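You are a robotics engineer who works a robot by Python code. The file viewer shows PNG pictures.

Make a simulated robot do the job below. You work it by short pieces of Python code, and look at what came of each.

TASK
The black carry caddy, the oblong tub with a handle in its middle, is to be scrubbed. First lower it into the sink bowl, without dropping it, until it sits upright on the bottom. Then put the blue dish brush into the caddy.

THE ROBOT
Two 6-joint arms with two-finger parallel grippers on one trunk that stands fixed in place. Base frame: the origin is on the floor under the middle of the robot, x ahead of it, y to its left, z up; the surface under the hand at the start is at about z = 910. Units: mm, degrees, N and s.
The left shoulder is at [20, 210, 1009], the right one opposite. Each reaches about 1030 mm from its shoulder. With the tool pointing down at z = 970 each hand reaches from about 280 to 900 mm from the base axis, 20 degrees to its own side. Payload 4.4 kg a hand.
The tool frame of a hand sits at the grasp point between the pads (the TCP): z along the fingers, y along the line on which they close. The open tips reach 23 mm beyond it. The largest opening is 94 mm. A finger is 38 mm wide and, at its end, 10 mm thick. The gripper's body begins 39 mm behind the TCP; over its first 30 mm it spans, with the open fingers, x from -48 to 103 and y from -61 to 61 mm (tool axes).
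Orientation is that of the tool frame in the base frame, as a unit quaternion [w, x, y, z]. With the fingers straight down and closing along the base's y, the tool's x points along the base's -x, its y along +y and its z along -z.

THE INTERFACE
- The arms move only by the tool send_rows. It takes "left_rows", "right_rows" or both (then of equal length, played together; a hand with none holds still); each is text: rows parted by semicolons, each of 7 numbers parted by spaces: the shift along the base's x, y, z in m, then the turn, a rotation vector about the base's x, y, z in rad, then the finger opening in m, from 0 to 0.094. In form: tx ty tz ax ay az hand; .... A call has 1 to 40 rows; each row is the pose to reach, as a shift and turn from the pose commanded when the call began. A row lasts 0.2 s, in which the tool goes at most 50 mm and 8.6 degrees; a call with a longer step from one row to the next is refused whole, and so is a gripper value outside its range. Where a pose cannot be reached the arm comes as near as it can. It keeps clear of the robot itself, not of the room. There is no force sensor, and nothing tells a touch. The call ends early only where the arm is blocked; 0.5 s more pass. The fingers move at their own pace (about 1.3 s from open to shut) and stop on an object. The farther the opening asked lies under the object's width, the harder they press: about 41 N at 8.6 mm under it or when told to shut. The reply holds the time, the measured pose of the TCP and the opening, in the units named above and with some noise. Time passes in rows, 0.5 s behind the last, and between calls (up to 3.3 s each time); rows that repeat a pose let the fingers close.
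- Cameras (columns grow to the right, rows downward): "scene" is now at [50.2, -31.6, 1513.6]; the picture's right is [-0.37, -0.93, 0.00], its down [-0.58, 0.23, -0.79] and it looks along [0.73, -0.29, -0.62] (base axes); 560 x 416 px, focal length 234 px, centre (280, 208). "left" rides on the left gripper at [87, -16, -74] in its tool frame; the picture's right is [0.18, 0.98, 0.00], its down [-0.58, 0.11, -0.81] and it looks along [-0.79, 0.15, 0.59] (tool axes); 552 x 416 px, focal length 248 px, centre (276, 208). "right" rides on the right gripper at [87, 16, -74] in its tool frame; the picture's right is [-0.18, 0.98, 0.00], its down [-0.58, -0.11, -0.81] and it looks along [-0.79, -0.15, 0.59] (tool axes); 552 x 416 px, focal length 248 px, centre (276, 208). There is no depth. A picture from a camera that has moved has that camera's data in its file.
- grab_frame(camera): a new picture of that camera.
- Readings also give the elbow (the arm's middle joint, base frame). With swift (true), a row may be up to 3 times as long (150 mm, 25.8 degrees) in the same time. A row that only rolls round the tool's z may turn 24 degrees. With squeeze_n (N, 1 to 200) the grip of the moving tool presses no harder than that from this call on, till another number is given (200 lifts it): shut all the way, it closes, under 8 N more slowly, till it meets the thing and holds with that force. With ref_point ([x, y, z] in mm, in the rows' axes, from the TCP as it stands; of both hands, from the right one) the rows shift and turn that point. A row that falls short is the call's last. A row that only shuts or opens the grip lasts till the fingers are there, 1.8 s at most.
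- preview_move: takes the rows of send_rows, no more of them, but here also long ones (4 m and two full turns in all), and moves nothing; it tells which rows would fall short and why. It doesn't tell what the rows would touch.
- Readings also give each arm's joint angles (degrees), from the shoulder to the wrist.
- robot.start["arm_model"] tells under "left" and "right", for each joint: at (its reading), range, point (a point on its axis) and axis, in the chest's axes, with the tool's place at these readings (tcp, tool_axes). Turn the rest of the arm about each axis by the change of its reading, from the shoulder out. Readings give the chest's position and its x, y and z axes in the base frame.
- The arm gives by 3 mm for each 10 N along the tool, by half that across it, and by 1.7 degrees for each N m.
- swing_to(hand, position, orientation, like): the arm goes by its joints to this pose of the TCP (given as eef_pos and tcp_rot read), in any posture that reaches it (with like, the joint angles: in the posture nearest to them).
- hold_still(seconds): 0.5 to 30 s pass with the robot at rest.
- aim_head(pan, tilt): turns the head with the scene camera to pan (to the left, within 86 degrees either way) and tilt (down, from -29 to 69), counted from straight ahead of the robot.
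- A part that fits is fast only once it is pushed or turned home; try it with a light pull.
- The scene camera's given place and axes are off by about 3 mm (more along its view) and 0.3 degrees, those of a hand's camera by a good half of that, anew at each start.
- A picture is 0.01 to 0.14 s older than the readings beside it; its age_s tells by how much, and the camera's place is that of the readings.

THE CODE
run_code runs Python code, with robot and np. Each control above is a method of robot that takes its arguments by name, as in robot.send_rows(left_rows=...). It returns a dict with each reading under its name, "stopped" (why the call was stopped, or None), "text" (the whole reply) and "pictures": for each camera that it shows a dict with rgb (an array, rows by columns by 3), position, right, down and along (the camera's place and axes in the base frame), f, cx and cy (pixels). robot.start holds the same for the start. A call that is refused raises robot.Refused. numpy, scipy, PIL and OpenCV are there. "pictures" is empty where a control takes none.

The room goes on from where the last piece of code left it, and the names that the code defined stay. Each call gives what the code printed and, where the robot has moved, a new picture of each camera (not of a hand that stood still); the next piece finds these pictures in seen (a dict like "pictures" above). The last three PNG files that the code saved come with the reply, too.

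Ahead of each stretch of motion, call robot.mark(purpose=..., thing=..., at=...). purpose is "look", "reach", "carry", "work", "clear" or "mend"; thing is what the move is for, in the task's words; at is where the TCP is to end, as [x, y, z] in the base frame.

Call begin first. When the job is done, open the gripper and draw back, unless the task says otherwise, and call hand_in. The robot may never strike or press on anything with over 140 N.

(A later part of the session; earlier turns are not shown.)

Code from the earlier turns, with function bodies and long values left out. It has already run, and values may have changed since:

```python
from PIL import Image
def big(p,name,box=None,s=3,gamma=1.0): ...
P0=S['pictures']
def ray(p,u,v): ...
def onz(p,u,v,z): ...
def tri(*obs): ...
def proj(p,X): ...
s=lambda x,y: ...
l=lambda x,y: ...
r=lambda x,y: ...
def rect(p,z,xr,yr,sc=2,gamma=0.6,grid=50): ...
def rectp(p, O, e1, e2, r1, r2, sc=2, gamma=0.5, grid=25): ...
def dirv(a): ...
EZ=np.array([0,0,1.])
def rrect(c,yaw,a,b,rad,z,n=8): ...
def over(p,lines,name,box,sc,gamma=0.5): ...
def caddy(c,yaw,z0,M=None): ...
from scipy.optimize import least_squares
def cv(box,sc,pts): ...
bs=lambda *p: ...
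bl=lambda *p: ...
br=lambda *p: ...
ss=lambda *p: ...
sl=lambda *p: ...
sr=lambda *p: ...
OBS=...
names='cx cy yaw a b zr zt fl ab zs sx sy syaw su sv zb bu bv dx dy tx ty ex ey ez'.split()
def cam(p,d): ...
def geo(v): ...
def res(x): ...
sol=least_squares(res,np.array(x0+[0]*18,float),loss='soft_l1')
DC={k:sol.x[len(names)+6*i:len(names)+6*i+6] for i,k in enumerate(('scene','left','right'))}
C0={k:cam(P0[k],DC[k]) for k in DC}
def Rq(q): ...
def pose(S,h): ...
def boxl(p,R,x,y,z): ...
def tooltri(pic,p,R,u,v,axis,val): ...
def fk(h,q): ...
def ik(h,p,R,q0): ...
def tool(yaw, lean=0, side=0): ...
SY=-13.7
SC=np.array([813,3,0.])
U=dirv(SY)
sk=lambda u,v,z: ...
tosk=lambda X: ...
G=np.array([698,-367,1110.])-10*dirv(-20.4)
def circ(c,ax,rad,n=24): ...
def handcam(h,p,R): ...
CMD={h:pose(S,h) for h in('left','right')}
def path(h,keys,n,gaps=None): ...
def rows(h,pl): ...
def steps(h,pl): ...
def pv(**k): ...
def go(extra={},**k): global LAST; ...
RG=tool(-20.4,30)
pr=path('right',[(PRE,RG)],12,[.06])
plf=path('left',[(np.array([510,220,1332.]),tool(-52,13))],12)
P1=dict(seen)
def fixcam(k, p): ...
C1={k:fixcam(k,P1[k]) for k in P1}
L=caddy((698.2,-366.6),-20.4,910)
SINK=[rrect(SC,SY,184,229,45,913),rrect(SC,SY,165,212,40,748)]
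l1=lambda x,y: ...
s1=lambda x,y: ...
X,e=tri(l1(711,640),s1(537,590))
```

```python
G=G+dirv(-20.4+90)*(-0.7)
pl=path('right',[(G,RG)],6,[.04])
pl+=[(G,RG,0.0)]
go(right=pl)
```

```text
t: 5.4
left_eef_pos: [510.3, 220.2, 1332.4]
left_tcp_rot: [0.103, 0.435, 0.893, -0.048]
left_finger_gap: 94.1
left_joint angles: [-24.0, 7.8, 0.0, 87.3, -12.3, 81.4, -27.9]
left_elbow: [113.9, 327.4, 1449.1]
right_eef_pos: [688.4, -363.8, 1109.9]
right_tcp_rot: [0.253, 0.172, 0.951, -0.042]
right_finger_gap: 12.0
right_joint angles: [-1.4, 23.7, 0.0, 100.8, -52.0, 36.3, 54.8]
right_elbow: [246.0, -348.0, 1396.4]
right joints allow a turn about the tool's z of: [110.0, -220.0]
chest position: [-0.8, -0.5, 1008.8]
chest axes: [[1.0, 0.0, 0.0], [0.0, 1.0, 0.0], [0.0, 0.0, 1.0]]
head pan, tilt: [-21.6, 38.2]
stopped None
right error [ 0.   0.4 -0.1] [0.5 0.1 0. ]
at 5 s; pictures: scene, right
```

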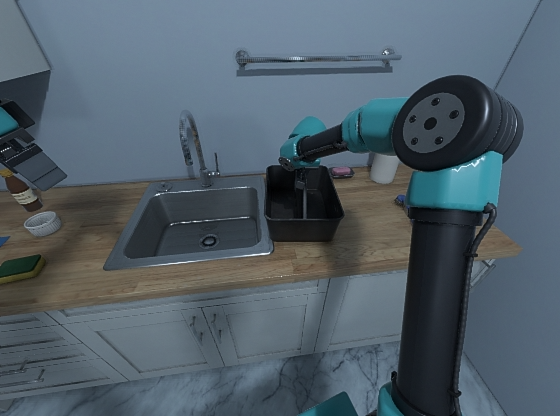

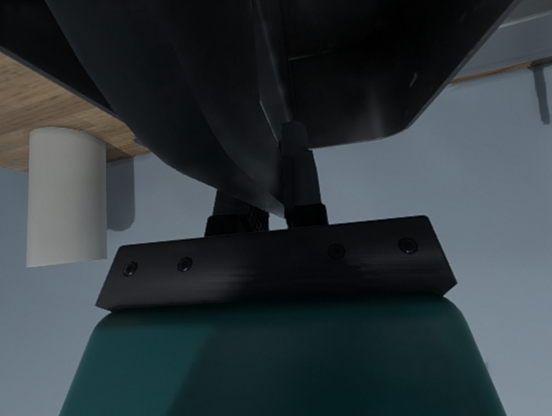

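```python
P2=dict(seen)
BOT,e=tri((C0['scene'],250+318/5,120+77/5),(C1['right'],130+521/4,775/4));print('bottle cap',BOT,e)
LEV,e=tri(s1(600,372),(C0['right'],140+1220/3,505/3));print('lever',LEV,e,tosk(LEV))
pg,Rg_=CMD['right']
cadpts=np.vstack([np.linspace(a,b,6) for L_ in caddy((698.2,-366.6),-20.4,910) for a,b in zip(L_[:-1],L_[1:])])
cadT=Rg_.inv().apply(cadpts-pg)
gp=np.array([[x,y,z] for x in(-33,0,33) for y in(-47,0,47) for z in(-39,-65,-95)]+[[-48,0,-55]],float)
def vdist(pts,c,z0,z1,rad):
    dz=np.maximum(0,np.maximum(z0-pts[:,2],pts[:,2]-z1));dh=np.maximum(0,np.hypot(*(pts[:,:2]-c[:2]).T)-rad);return np.hypot(dz,dh).min()
def bowl(pts):
    q=np.array([tosk(x) for x in pts]);m=q[:,2]<918
    if not m.any(): return None
    q=q[m];t=np.clip((q[:,2]-745)/168,0,1);a=165+19*t;b=212+17*t;r_=45
    dx=np.abs(q[:,0])-(a-r_);dy=np.abs(q[:,1])-(b-r_)
    return (r_-np.hypot(np.maximum(dx,0),np.maximum(dy,0))-np.minimum(np.maximum(dx,dy),0)).min().round()
def check(pl):
    q=LAST['right_joint angles']
    for p,R,g in pl:
        c=p+R.apply(cadT);gg=p+R.apply(gp);q,e=ik('right',p,R,q);_,_,pts,axs=fk('right',q)
        hs=np.array([x for d in(-40,0,50,107) for x in circ(pts[5]+d*axs[5],axs[5],38)])
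        SP=sk(46,2,0)
        print(tosk(p),'low %.0f bottle %.0f lever %.0f tap %.0f spout: caddy %.0f grip %.0f wrist %.0f'%(c[:,2].min(),vdist(c,BOT,910,BOT[2],33),vdist(c,LEV,910,1080,15),vdist(c,sk(236,1,0),910,1300,28),vdist(c,SP,1112,1300,15),vdist(gg,SP,1112,1300,15),vdist(hs,SP,1112,1300,15)),'bowl',bowl(c),'q5 %.0f'%q[5])
keys=[(G+[-4,2,32],RG),(np.array([672,-315,1150.]),tool(-3,30)),(np.array([690,-190,1150.]),tool(45,30)),(sk(-42,-70,1146),tool(73,30)),(sk(-30,-38,1128),tool(76.3,30))]
plc=path('right',keys,24)
check(plc);pv(right=plc)
```

```text
bottle cap [ 940.9 -541.1 1115.8] [1.2, 1.2]
lever [1019.9 -116.6 1067.1] [1.8, 1.8] [ 229.3  -67.2 1067.1]
[ -34.5 -386.3 1114.9] low 915 bottle 78 lever 210 tap 264 spout: caddy 262 grip 334 wrist 335 bowl -284.0 q5 37
[ -35.9 -386.2 1128.8] low 929 bottle 80 lever 211 tap 264 spout: caddy 258 grip 334 wrist 333 bowl None q5 38
[ -38.5 -385.2 1142. ] low 942 bottle 82 lever 211 tap 264 spout: caddy 254 grip 334 wrist 331 bowl None q5 40
[ -44.4 -378.4 1146. ] low 946 bottle 83 lever 202 tap 254 spout: caddy 246 grip 328 wrist 333 bowl None q5 40
[ -54.  -361.8 1148.9] low 949 bottle 88 lever 181 tap 230 spout: caddy 218 grip 315 wrist 333 bowl None q5 38
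[ -61.6 -342.6 1150. ] low 950 bottle 103 lever 167 tap 210 spout: caddy 179 grip 301 wrist 329 bowl None q5 36
[ -65.2 -326.  1150. ] low 950 bottle 123 lever 163 tap 198 spout: caddy 147 grip 289 wrist 321 bowl None q5 36
[ -67.9 -309.6 1150. ] low 950 bottle 149 lever 166 tap 194 spout: caddy 118 grip 278 wrist 312 bowl None q5 36
[ -69.9 -293.1 1150. ] low 950 bottle 181 lever 170 tap 197 spout: caddy 97 grip 268 wrist 302 bowl None q5 37
[ -71.3 -276.4 1150. ] low 950 bottle 214 lever 162 tap 196 spout: caddy 83 grip 259 wrist 290 bowl None q5 38
[ -72.3 -259.2 1150. ] low 950 bottle 238 lever 146 tap 186 spout: caddy 78 grip 250 wrist 277 bowl None q5 40
[ -73.  -241.4 1150. ] low 950 bottle 254 lever 124 tap 166 spout: caddy 75 grip 240 wrist 264 bowl None q5 43
[ -73.6 -222.6 1150. ] low 950 bottle 263 lever 108 tap 143 spout: caddy 67 grip 225 wrist 250 bowl None q5 45
[ -73.5 -202.5 1150. ] low 950 bottle 266 lever 102 tap 126 spout: caddy 56 grip 208 wrist 234 bowl None q5 48
[ -70.9 -180.1 1149.8] low 950 bottle 261 lever 103 tap 113 spout: caddy 48 grip 188 wrist 216 bowl None q5 50
[ -66.2 -156.3 1149.4] low 949 bottle 259 lever 112 tap 106 spout: caddy 46 grip 161 wrist 195 bowl None q5 53
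[ -60.2 -132.  1148.8] low 949 bottle 261 lever 127 tap 106 spout: caddy 52 grip 133 wrist 173 bowl None q5 57
[ -53.7 -108.8 1148. ] low 948 bottle 268 lever 130 tap 112 spout: caddy 61 grip 106 wrist 152 bowl None q5 60
[ -47.5  -88.  1147.1] low 947 bottle 277 lever 130 tap 117 spout: caddy 56 grip 82 wrist 134 bowl None q5 63
[ -42.1  -70.4 1146. ] low 946 bottle 287 lever 128 tap 117 spout: caddy 60 grip 63 wrist 119 bowl None q5 66
[ -37.4  -56.5 1141. ] low 941 bottle 295 lever 124 tap 117 spout: caddy 62 grip 47 wrist 104 bowl None q5 67
[ -33.4  -46.3 1133.9] low 934 bottle 302 lever 119 tap 112 spout: caddy 61 grip 36 wrist 92 bowl None q5 68
[ -30.8  -40.1 1129.4] low 929 bottle 306 lever 117 tap 110 spout: caddy 58 grip 30 wrist 86 bowl None q5 68
[ -30.  -38. 1128.] low 928 bottle 308 lever 116 tap 109 spout: caddy 57 grip 27 wrist 83 bowl None q5 68
right (np.float64(25.018767018768568), np.float64(7.843104340626934))
every row is in reach
at 5 s; pictures: scene
```

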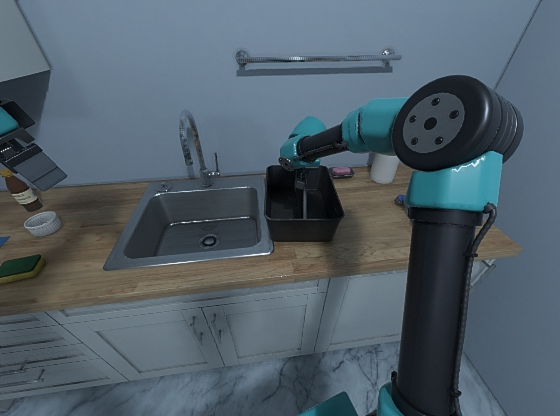

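```python
robot.mark(purpose='carry',thing='black carry caddy',at=[round(float(x),1) for x in sk(-22,-30,944)])
go(right=path('right',[(G+[-4,3,38],RG)],4))
def cadlines(p,R):
    return [p+R.apply(Rg_.inv().apply(np.array(L_)-pg)) for L_ in caddy((698.2,-366.6),-20.4,910)]
def showcad():
    pics={k:fixcam(k,robot.grab_frame(camera=k)['pictures'][k]) for k in('scene','left','right')}
    return pics
Cn=showcad();L=cadlines(*pose(LAST,'right'))
over(Cn['scene'],L,'a.png',(240,120,370,260),7,0.5)
over(Cn['right'],L,'b.png',(0,0,552,240),2,0.45)
over(Cn['left'],L,'c.png',(60,60,280,260),5,0.5)
```

```text
t: 6.6
left_eef_pos: [510.4, 220.1, 1332.4]
left_tcp_rot: [0.103, 0.435, 0.893, -0.048]
left_finger_gap: 94.1
left_joint angles: [-24.0, 7.8, 0.0, 87.3, -12.3, 81.4, -27.9]
left_elbow: [113.9, 327.4, 1449.1]
right_eef_pos: [684.4, -360.5, 1146.6]
right_tcp_rot: [0.254, 0.171, 0.951, -0.047]
right_finger_gap: 12.0
right_joint angles: [-3.4, 21.8, 0.0, 98.1, -48.5, 40.8, 51.1]
right_elbow: [230.5, -339.2, 1404.8]
right joints allow a turn about the tool's z of: [120.0, -220.0]
chest position: [-0.7, -0.5, 1008.8]
chest axes: [[1.0, 0.0, -0.0001], [0.0, 1.0, 0.0], [0.0001, 0.0, 1.0]]
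head pan, tilt: [-21.6, 38.2]
stopped None
right error [ 0.   0.7 -1.4] [-0.1  0.1 -0. ]
at 7 s; pictures: scene, right, a.png, b.png, c.png
```

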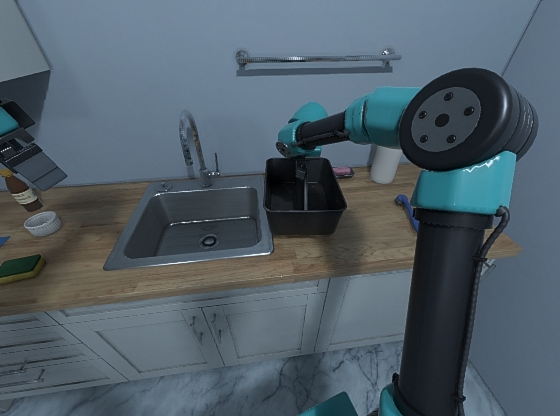

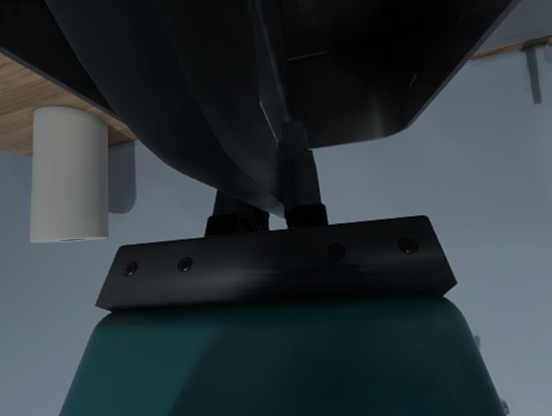

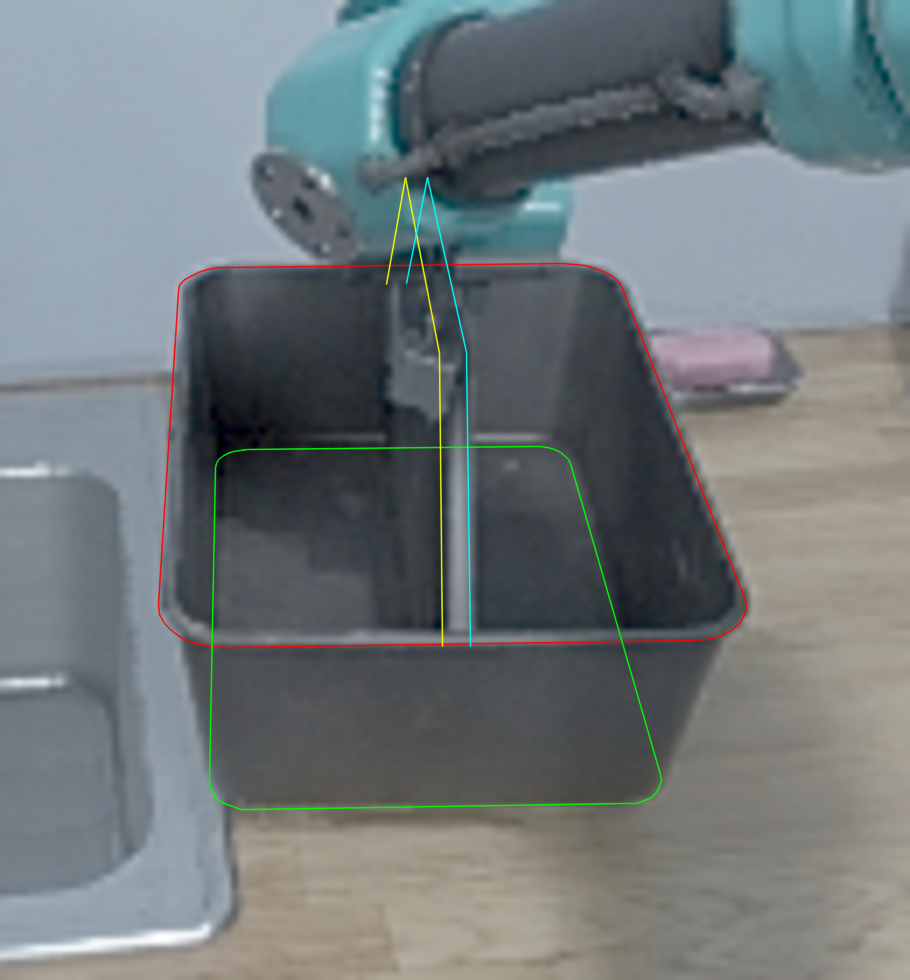

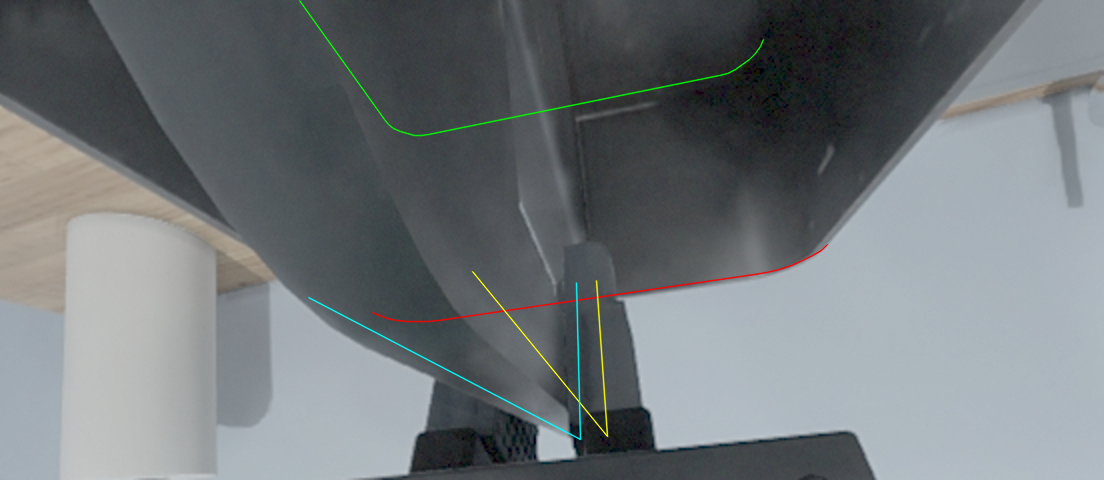

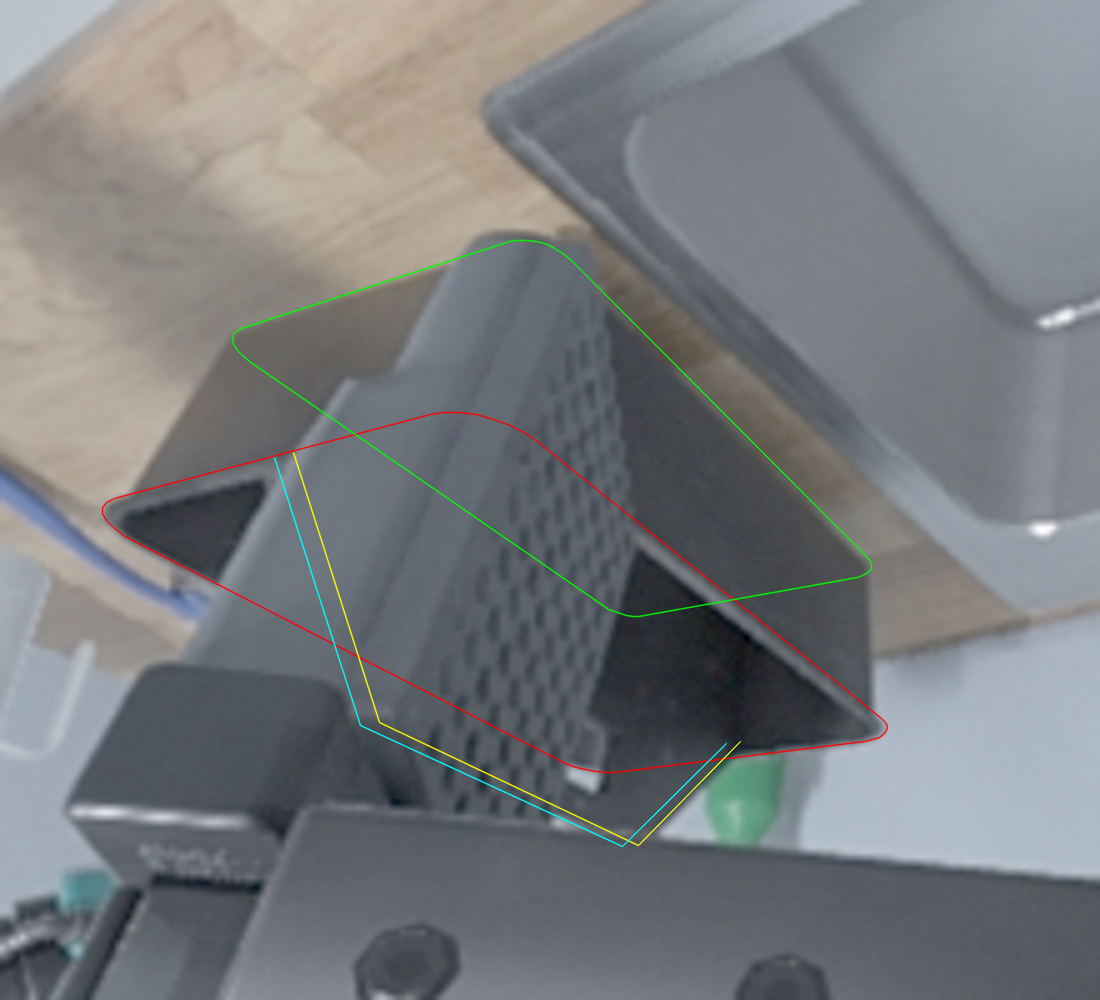

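```python
RS=tool(76.3,30)
keys=[(np.array([672,-315,1150.]),tool(-3,30)),(np.array([690,-190,1150.]),tool(45,30)),(sk(-42,-70,1146),tool(73,30)),(sk(-30,-38,1128),RS)]
plc=path('right',keys,22);print(steps('right',plc))
go(right=plc)
Cn=showcad();L=cadlines(*pose(LAST,'right'))
over(Cn['scene'],L+SINK,'a.png',(120,100,300,280),6,0.5)
over(Cn['left'],L+SINK,'c.png',(160,0,440,250),4,0.5)
```

```text
(np.float64(25.622686825633007), np.float64(7.149197989470096))
t: 11.3
left_eef_pos: [510.4, 220.2, 1332.3]
left_tcp_rot: [0.103, 0.435, 0.893, -0.048]
left_finger_gap: 94.1
left_joint angles: [-24.0, 7.8, 0.0, 87.3, -12.4, 81.4, -27.9]
left_elbow: [113.9, 327.4, 1449.1]
right_eef_pos: [775.5, -27.0, 1126.9]
right_tcp_rot: [0.203, -0.597, 0.759, 0.16]
right_finger_gap: 12.0
right_joint angles: [-19.4, 50.0, 0.0, 52.1, 6.8, 68.5, -60.1]
right_elbow: [381.5, -183.4, 1304.0]
right joints allow a turn about the tool's z of: [230.0, -110.0]
chest position: [-0.7, -0.5, 1008.8]
chest axes: [[1.0, 0.0, -0.0001], [0.0, 1.0, 0.0], [0.0001, 0.0, 1.0]]
head pan, tilt: [-21.6, 38.2]
stopped None
right error [ 0.6 -0.2 -1.1] [-0.   0.   0.1]
at 11 s; pictures: scene, right, a.png, c.png
```

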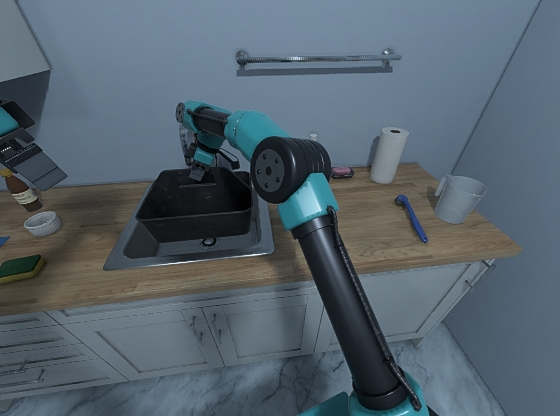

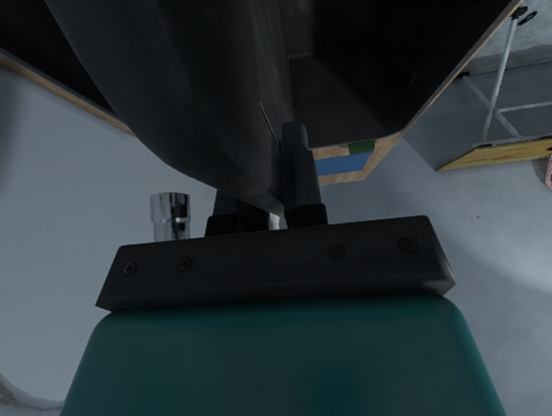

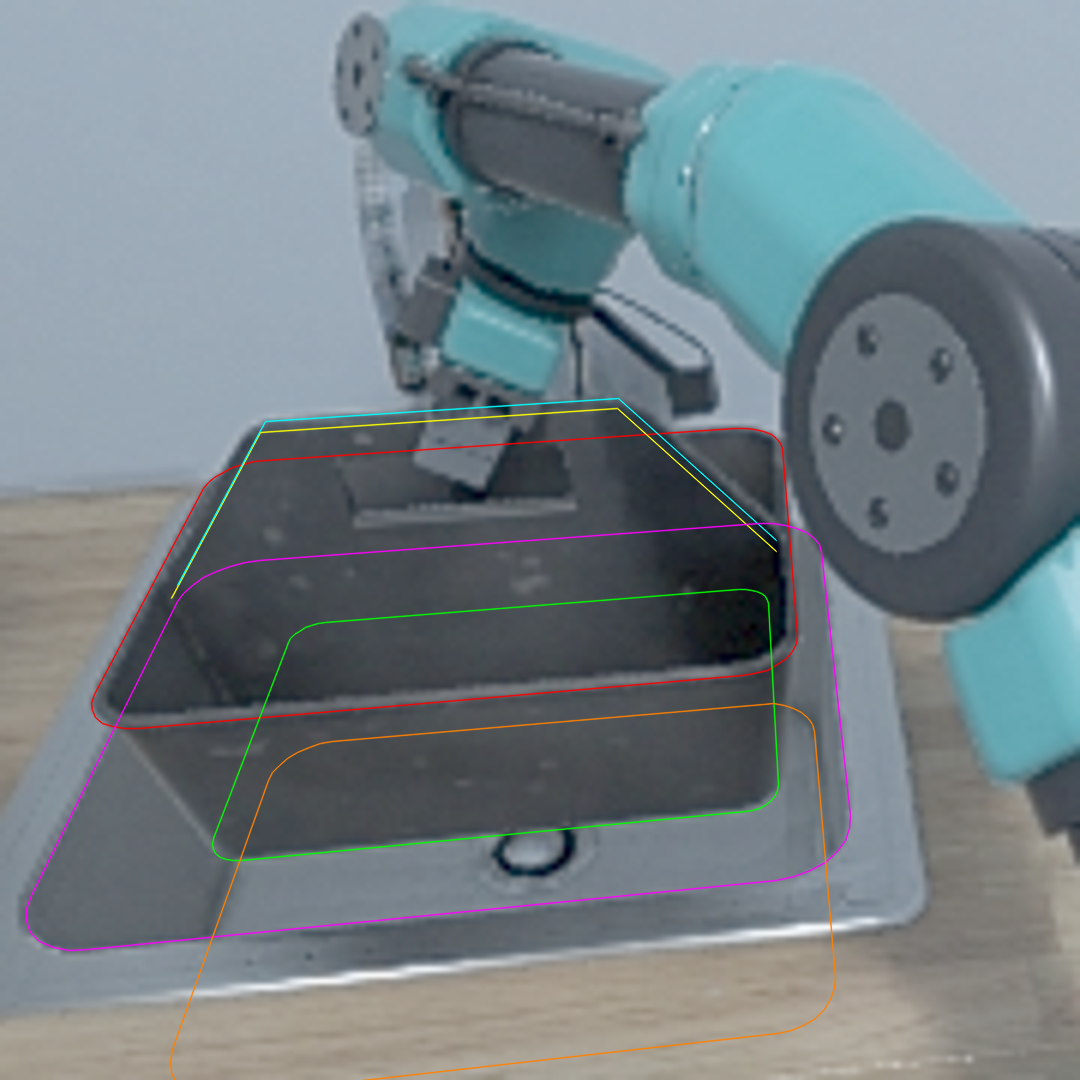

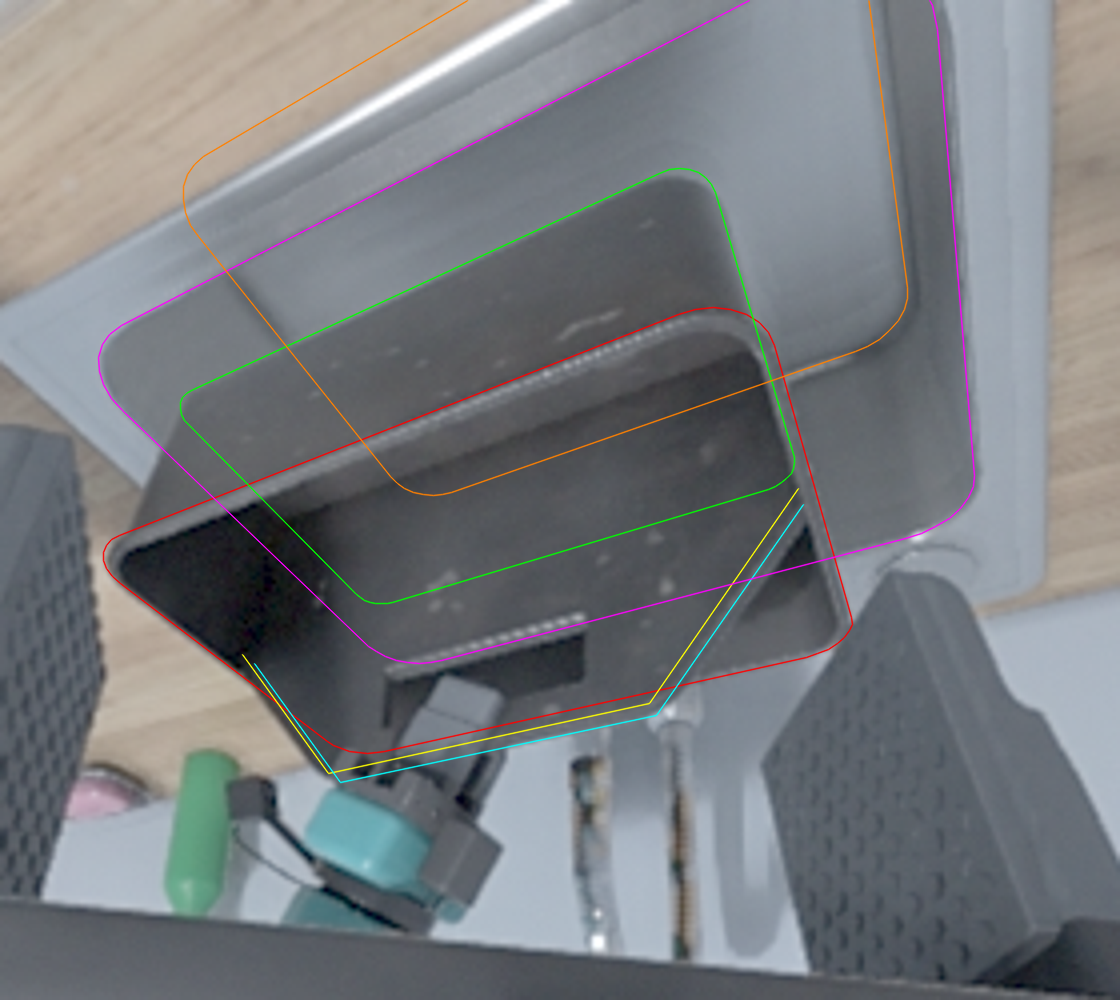

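```python
P3={k:robot.grab_frame(camera=k)['pictures'][k] for k in('scene','left','right')}
PIC={'scene':('scene',P0['scene']),'left':('left',P0['left']),'right':('right',P0['right']),'left1':('left',P1['left']),'right1':('right',P1['right'])}
b1=lambda *p:cv((150,0),4,p); c1=lambda *p:cv((130,0),4,p)
OBS2=OBS+[('left1','sF',b1((300,255),(500,150),(700,45))),('left1','sB',b1((650,617),(750,590),(850,563))),('left1','sR',b1((200,447),(350,588))),('left1','sL',b1((995,150),(1010,400))),
('left1','sbB',b1((560,469),(700,421),(850,368))),('left1','sbR',b1((300,308),(400,432))),('left1','sbL',b1((920,60),(945,230))),('left1','drain',b1((618,290))),('left1','tap',b1((711,640))),
('right1','B',c1((450,485),(800,431),(920,411))),('right1','R',c1((40,243),(200,403))),('right1','L',c1((1215,10),(1070,295))),('right1','top',c1((435,10),(535,320),(620,560))),('right1','farend',c1((647,638))),('right1','bB',c1((400,186),(700,123)))]
def res2(x):
    v=dict(zip(names,x));n=len(names);G_=geo(v)
    D={k:x[n+6*i:n+6*i+6] for i,k in enumerate(('scene','left','right'))}
    cams={}
    for nm,(k,p) in PIC.items():
        A0=np.array([P0[k][a] for a in('right','down','along')]).T;A1=np.array([p[a] for a in('right','down','along')]).T;T=A1@A0.T
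        cams[nm]=cam(p,np.r_[T@D[k][:3],T@D[k][3:]])
    out=[]
    for k,g,pts in OBS2:
        q=[proj(cams[k],X) for X in G_[g]]
        for pt in pts:
            if len(q)==1: out+=list((pt-q[0])/0.6)
            else:
                d=q[1]-q[0];d/=np.linalg.norm(d);out.append((d[0]*(pt-q[0])[1]-d[1]*(pt-q[0])[0])/0.7)
    out+=list(x[n:n+6]/[3,3,3,.3,.3,.3])+list(x[n+6:]/([2,2,2,.25,.25,.25]*2))+[(v['zs']-910)/4]
    return np.array(out)
sol2=least_squares(res2,sol.x,loss='soft_l1');Cov=np.linalg.inv(sol2.jac.T@sol2.jac)
V=dict(zip(names,sol2.x));print({k:round(float(a),1) for k,a in V.items()})
i,j=names.index('zs'),names.index('zb');print('depth',V['zs']-V['zb'],np.sqrt(Cov[i,i]+Cov[j,j]-2*Cov[i,j]))
DC={k:sol2.x[len(names)+6*i:len(names)+6*i+6] for i,k in enumerate(('scene','left','right'))};print(DC)
pld=path('right',[(sk(-25,-33,1040),RS),(sk(-18,-26,946),RS)],13);check(pld)
```

```text
{'cx': 700.0, 'cy': -367.2, 'yaw': -20.3, 'a': 176.5, 'b': 126.9, 'zr': 1027.7, 'zt': 1120.5, 'fl': 93.2, 'ab': 162.0, 'zs': 912.0, 'sx': 814.5, 'sy': 3.7, 'syaw': -13.6, 'su': 184.6, 'sv': 229.1, 'zb': 741.5, 'bu': 170.5, 'bv': 213.0, 'dx': 845.3, 'dy': -4.2, 'tx': 1038.7, 'ty': -49.5, 'ex': 397.8, 'ey': -710.1, 'ez': 920.9}
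depth 170.49455010655095 2.594914131564491
{'scene': array([-1.2,  2.3, -2.2, -0. ,  0.1,  0.1]), 'left': array([ 1.8, -1.3, -0.3, -0.2,  0. ,  0.1]), 'right': array([-1.5,  1.1,  3.6, -0.2, -0.1,  0.1])}
[ -29.8  -37.8 1123.7] low 924 bottle 308 lever 116 tap 109 spout: caddy 57 grip 27 wrist 83 bowl None q5 68
[ -29.2  -37.2 1111.9] low 912 bottle 308 lever 115 tap 108 spout: caddy 56 grip 26 wrist 82 bowl 42.0 q5 66
[ -28.3  -36.3 1095.2] low 895 bottle 308 lever 114 tap 107 spout: caddy 56 grip 25 wrist 80 bowl 41.0 q5 65
[ -27.3  -35.3 1077.3] low 877 bottle 309 lever 113 tap 106 spout: caddy 59 grip 24 wrist 78 bowl 40.0 q5 63
[ -26.2  -34.2 1059.4] low 859 bottle 309 lever 112 tap 105 spout: caddy 68 grip 22 wrist 76 bowl 39.0 q5 61
[ -25.1  -33.1 1041.5] low 842 bottle 309 lever 111 tap 104 spout: caddy 79 grip 29 wrist 73 bowl 39.0 q5 59
[ -23.9  -31.9 1023.6] low 824 bottle 310 lever 110 tap 103 spout: caddy 93 grip 33 wrist 70 bowl 38.0 q5 57
[ -22.7  -30.7 1005.7] low 806 bottle 310 lever 109 tap 102 spout: caddy 108 grip 42 wrist 67 bowl 37.0 q5 56
[-21.3 -29.3 987.9] low 788 bottle 311 lever 108 tap 101 spout: caddy 124 grip 47 wrist 64 bowl 30.0 q5 54
[-20.1 -28.1 971.3] low 771 bottle 312 lever 109 tap 102 spout: caddy 139 grip 56 wrist 61 bowl 29.0 q5 53
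[-19.  -27.  957.8] low 758 bottle 314 lever 112 tap 105 spout: caddy 151 grip 66 wrist 59 bowl 29.0 q5 52
[-18.3 -26.3 949. ] low 749 bottle 315 lever 114 tap 107 spout: caddy 159 grip 73 wrist 57 bowl 29.0 q5 52
[-18. -26. 946.] low 746 bottle 316 lever 115 tap 109 spout: caddy 162 grip 76 wrist 57 bowl 29.0 q5 51
at 11 s; pictures: none, as the robot has not moved
```

```python
pld=path('right',[(sk(-25,-33,1040),RS),(sk(-18,-26,938.5),RS)],15)
print([round(p[2],1) for p,_,_ in pld])
go(right=pld)
Cn=showcad();L=cadlines(*pose(LAST,'right'))
over(Cn['scene'],L+SINK,'a.png',(120,100,300,280),6,0.5)
over(Cn['left'],L+SINK,'c.png',(160,0,440,250),4,0.5)
```

```text
[np.float64(1124.6), np.float64(1115.1), np.float64(1101.2), np.float64(1085.2), np.float64(1069.1), np.float64(1052.9), np.float64(1036.7), np.float64(1020.6), np.float64(1004.4), np.float64(988.3), np.float64(972.6), np.float64(958.7), np.float64(947.8), np.float64(940.9), np.float64(938.5)]
t: 14.8
left_eef_pos: [510.4, 220.2, 1332.4]
left_tcp_rot: [0.103, 0.435, 0.893, -0.048]
left_finger_gap: 94.1
left_joint angles: [-24.0, 7.8, 0.0, 87.3, -12.3, 81.4, -27.9]
left_elbow: [113.9, 327.4, 1449.1]
right_eef_pos: [789.5, -17.7, 938.3]
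right_tcp_rot: [0.204, -0.597, 0.759, 0.159]
right_finger_gap: 12.0
right_joint angles: [-15.0, 59.1, 0.0, 61.6, 9.3, 50.6, -68.0]
right_elbow: [431.9, -178.9, 1239.2]
right joints allow a turn about the tool's z of: [240.0, -100.0]
chest position: [-0.7, -0.5, 1008.8]
chest axes: [[1.0, 0.0, -0.0001], [0.0, 1.0, 0.0], [0.0001, 0.0, 1.0]]
head pan, tilt: [-21.6, 38.2]
stopped None
right error [ 0.1  0.3 -0.2] [-0.  -0.1  0. ]
at 15 s; pictures: scene, right, a.png, c.png
```

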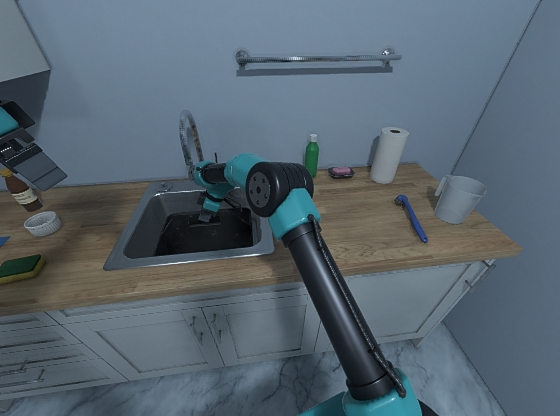

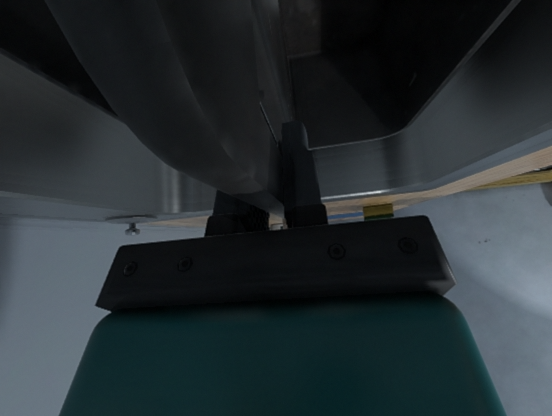

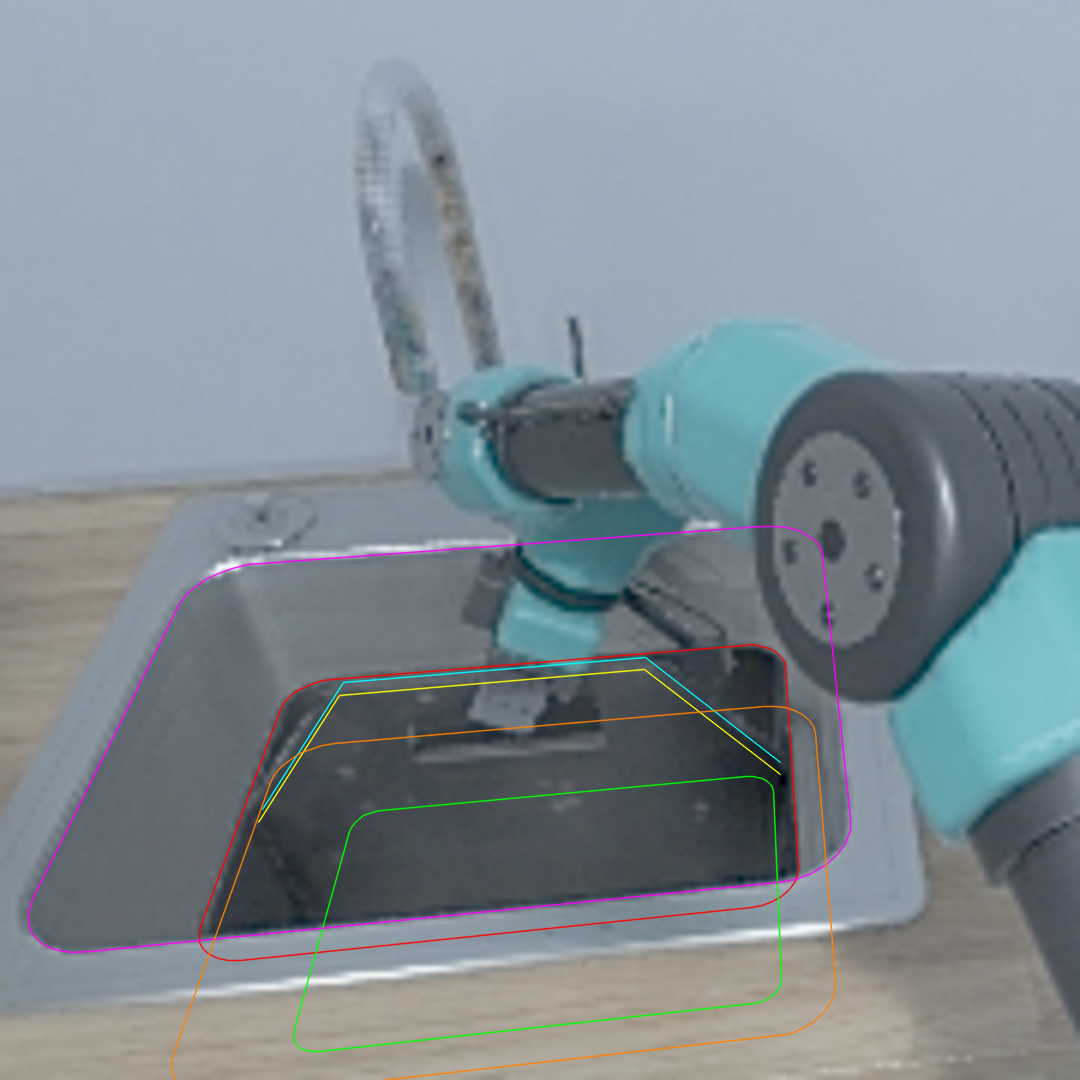

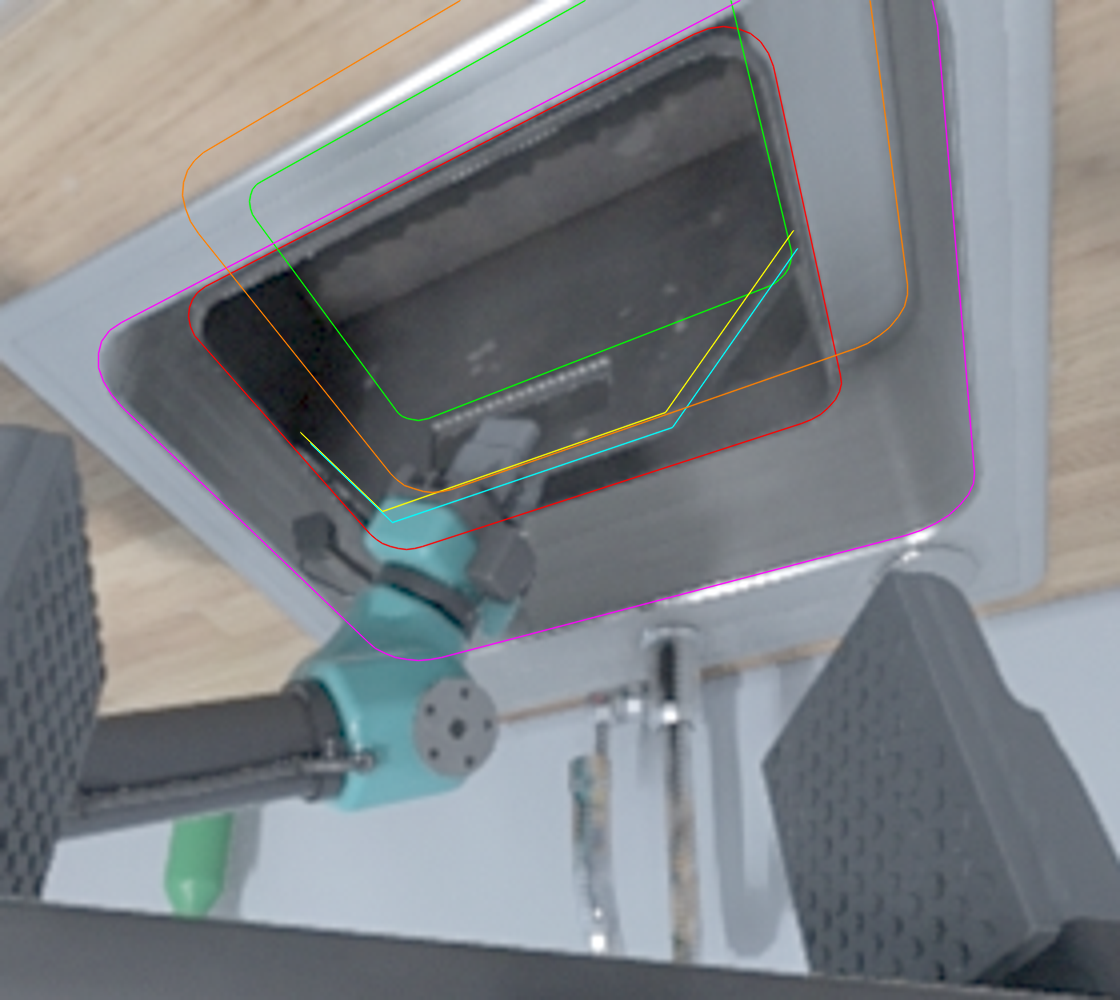

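```python
rs=[robot.grab_frame(camera='right') for _ in range(5)]
print([r_['right_eef_pos'] for r_ in rs],CMD['right'][0])
P4=rs[-1]['pictures']['right']
def edge(p,col,r0,r1):
    g=p['rgb'][r0:r1,col-3:col+4].astype(float).mean((1,2));d=np.abs(np.diff(g));i=d.argmax();w=d[max(0,i-2):i+3];return round(r0+float((w*np.arange(max(0,i-2),i+3)[:len(w)]).sum()/w.sum()),2)
for nm,p in(('counter',P2['right']),('hanging',P3['right']),('now',P4)): print(nm,[edge(p,c,125,155) for c in(330,350,370)])
ims=[np.array(Image.fromarray(((p['rgb'][30:180,240:470]/255.)**.45*255).astype(np.uint8)).resize((690,450),Image.BICUBIC)) for p in(P2['right'],P3['right'],P4)]
Image.fromarray(np.vstack(ims)).save('a.png')
big(Cn['scene'],'b.png',(385,185,445,255),14,0.7)
big(P0['right'],'c.png',(155,30,235,155),9,0.7)
```

```text
Traceback (most recent call last):
  File "code20", line 3, in <module>
    print([r_['right_eef_pos'] for r_ in rs],CMD['right'][0])
           ~~^^^^^^^^^^^^^^^^^
KeyError: 'right_eef_pos'
at 15 s; pictures: none, as the robot has not moved
```

```python
P4=rs[-1]['pictures']['right']
print([r_['pictures']['right']['position'] for r_ in rs], handcam('right',*CMD['right'])['position'])
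def edge(p,col,r0,r1):
    g=p['rgb'][r0:r1,col-3:col+4].astype(float).mean((1,2));d=np.abs(np.diff(g));i=d.argmax();idx=np.arange(max(0,i-2),min(len(d),i+3));return round(r0+float((d[idx]*idx).sum()/d[idx].sum()),2)
for nm,p in(('counter',P2['right']),('hanging',P3['right']),('now',P4)): print(nm,[edge(p,c,125,155) for c in(330,350,370)])
ims=[np.array(Image.fromarray(((p['rgb'][30:180,240:470]/255.)**.45*255).astype(np.uint8)).resize((690,450),Image.BICUBIC)) for p in(P2['right'],P3['right'],P4)]
Image.fromarray(np.vstack(ims)).save('a.png')
big(Cn['scene'],'b.png',(385,185,445,255),14,0.7)
big(P0['right'],'c.png',(155,30,235,155),9,0.7)
```

```text
[array([ 749. , -122.9,  959.7]), array([ 749. , -122.9,  959.7]), array([ 749. , -122.9,  959.7]), array([ 749. , -122.9,  959.7]), array([ 749. , -122.9,  959.7])] [ 747.2 -123.4  959.1]
counter [145.2, 142.51, 139.58]
hanging [144.87, 141.62, 150.95]
now [144.77, 141.69, 138.58]
at 15 s; pictures: a.png, b.png, c.png
```

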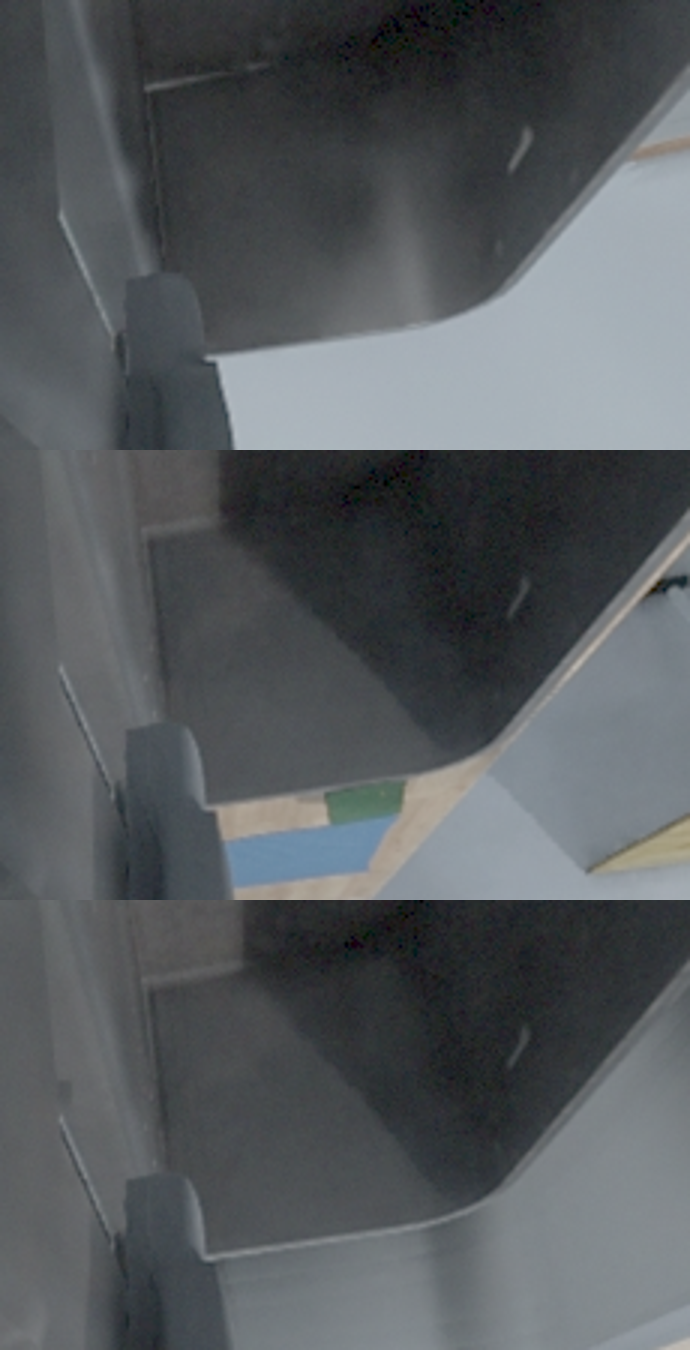

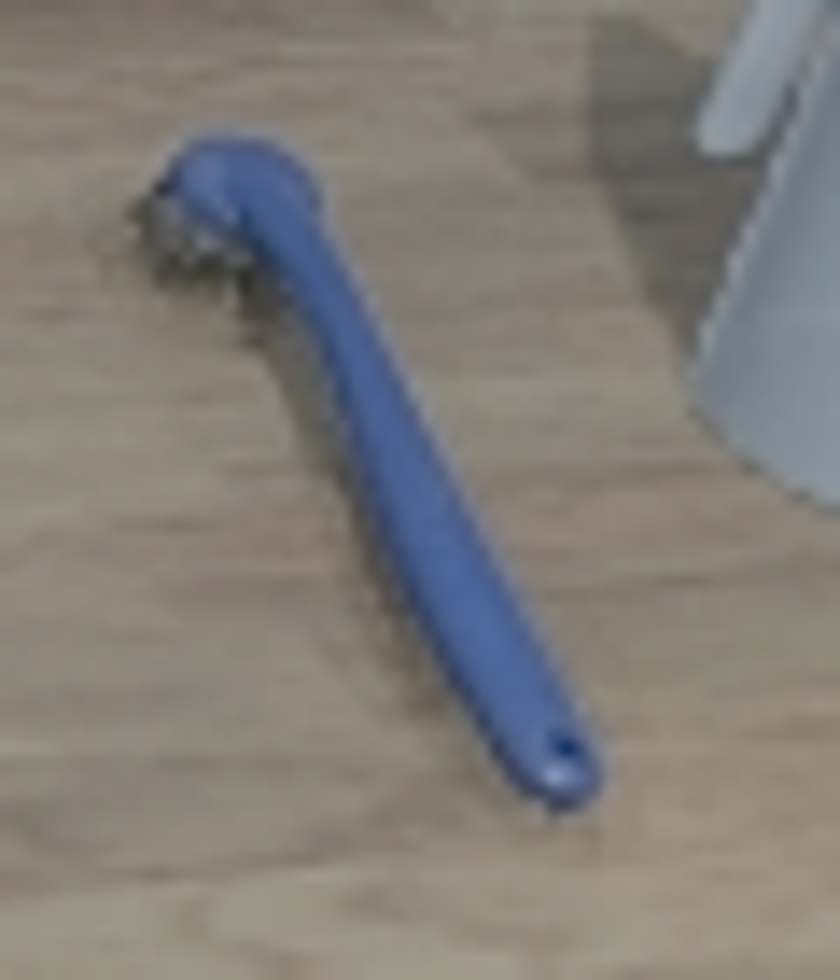

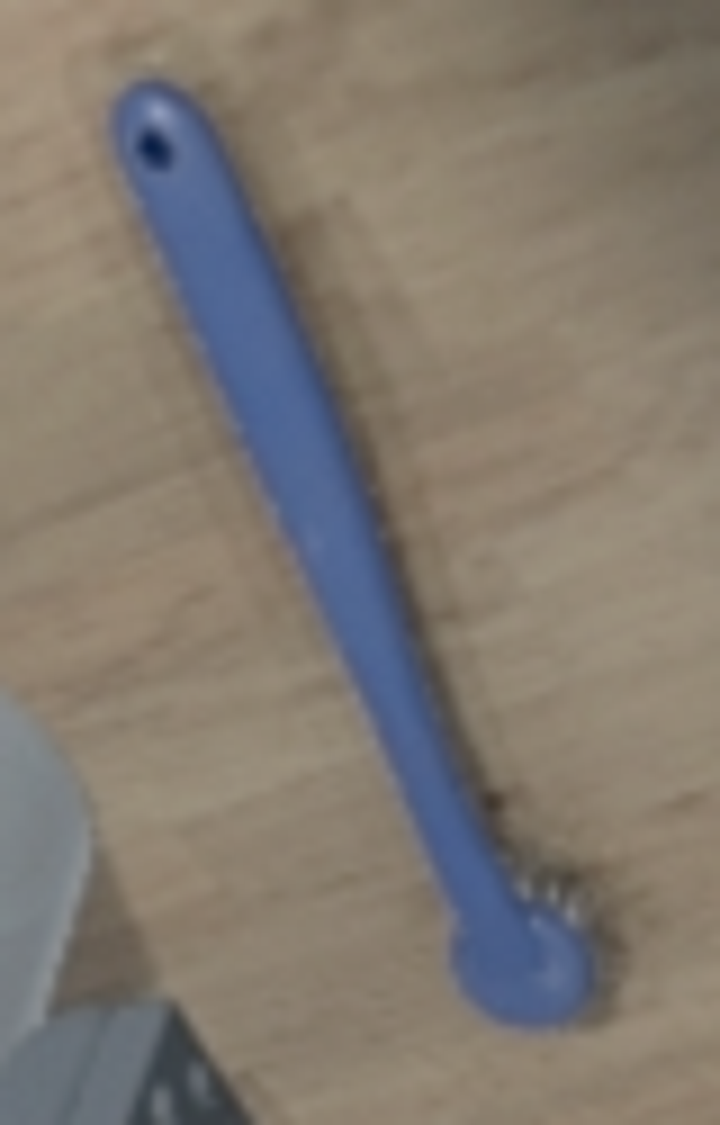

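```python
go(right=[(sk(-18,-26,937),RS,0.0),(sk(-18,-26,936),RS,0.0)])
```

```text
t: 15.4
left_eef_pos: [510.3, 220.3, 1332.4]
left_tcp_rot: [0.103, 0.435, 0.893, -0.048]
left_finger_gap: 94.1
left_joint angles: [-24.0, 7.8, 0.0, 87.3, -12.3, 81.4, -27.9]
left_elbow: [113.9, 327.4, 1449.1]
right_eef_pos: [790.0, -18.0, 938.0]
right_tcp_rot: [0.203, -0.597, 0.759, 0.16]
right_finger_gap: 12.0
right_joint angles: [-14.9, 59.2, 0.0, 61.4, 9.3, 50.8, -68.1]
right_elbow: [428.0, -178.4, 1237.7]
right joints allow a turn about the tool's z of: [240.0, -100.0]
chest position: [-0.8, -0.5, 1008.8]
chest axes: [[1.0, 0.0001, 0.0], [-0.0001, 1.0, 0.0], [0.0, 0.0, 1.0]]
head pan, tilt: [-21.6, 38.2]
stopped None
right error [ 0.6 -0.   2. ] [-0.   0.   0.1]
at 15 s; pictures: scene
```

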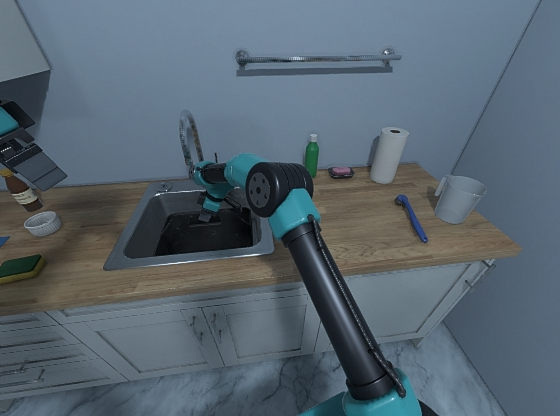

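```python
C0={k:cam(P0[k],DC[k]) for k in DC};C1={k:fixcam(k,P1[k]) for k in P1};Cn=showcad()
sb=lambda x,y:(Cn['scene'],385+x/14,185+y/14); rb=lambda x,y:(C0['right'],155+x/9,30+y/9)
print('hole',tri(sb(567,747),rb(155,150)))
print('end',tri(sb(570,790),rb(143,105)))
print('head',tri(sb(245,180),rb(522,962)))
print('neck',tri(sb(300,255),rb(480,880)))
big(C1['left'],'a.png',(20,125,120,215),10,0.7)
Image.fromarray(np.hstack([rect(p,z,(340,680),(-920,-640),2,0.7,25) for p,z in((Cn['scene'],928),(C0['right'],928),(C1['left'],928))])).save('b.png')
print('jug',onz(Cn['scene'],451,222,912),onz(Cn['scene'],436,212,912))
```

```text
hole (array([ 397.9, -710.5,  922.9]), [0.8, 0.8])
end (array([ 391.7, -709.8,  913.8]), [0.6, 0.6])
head (array([ 591.9, -784.2,  946.6]), [0.7, 0.7])
neck (array([ 566.8, -780.8,  938.5]), [3.0, 3.0])
jug [ 433.5 -886.2  912. ] [ 499.2 -884.1  912. ]
at 15 s; pictures: a.png, b.png
```

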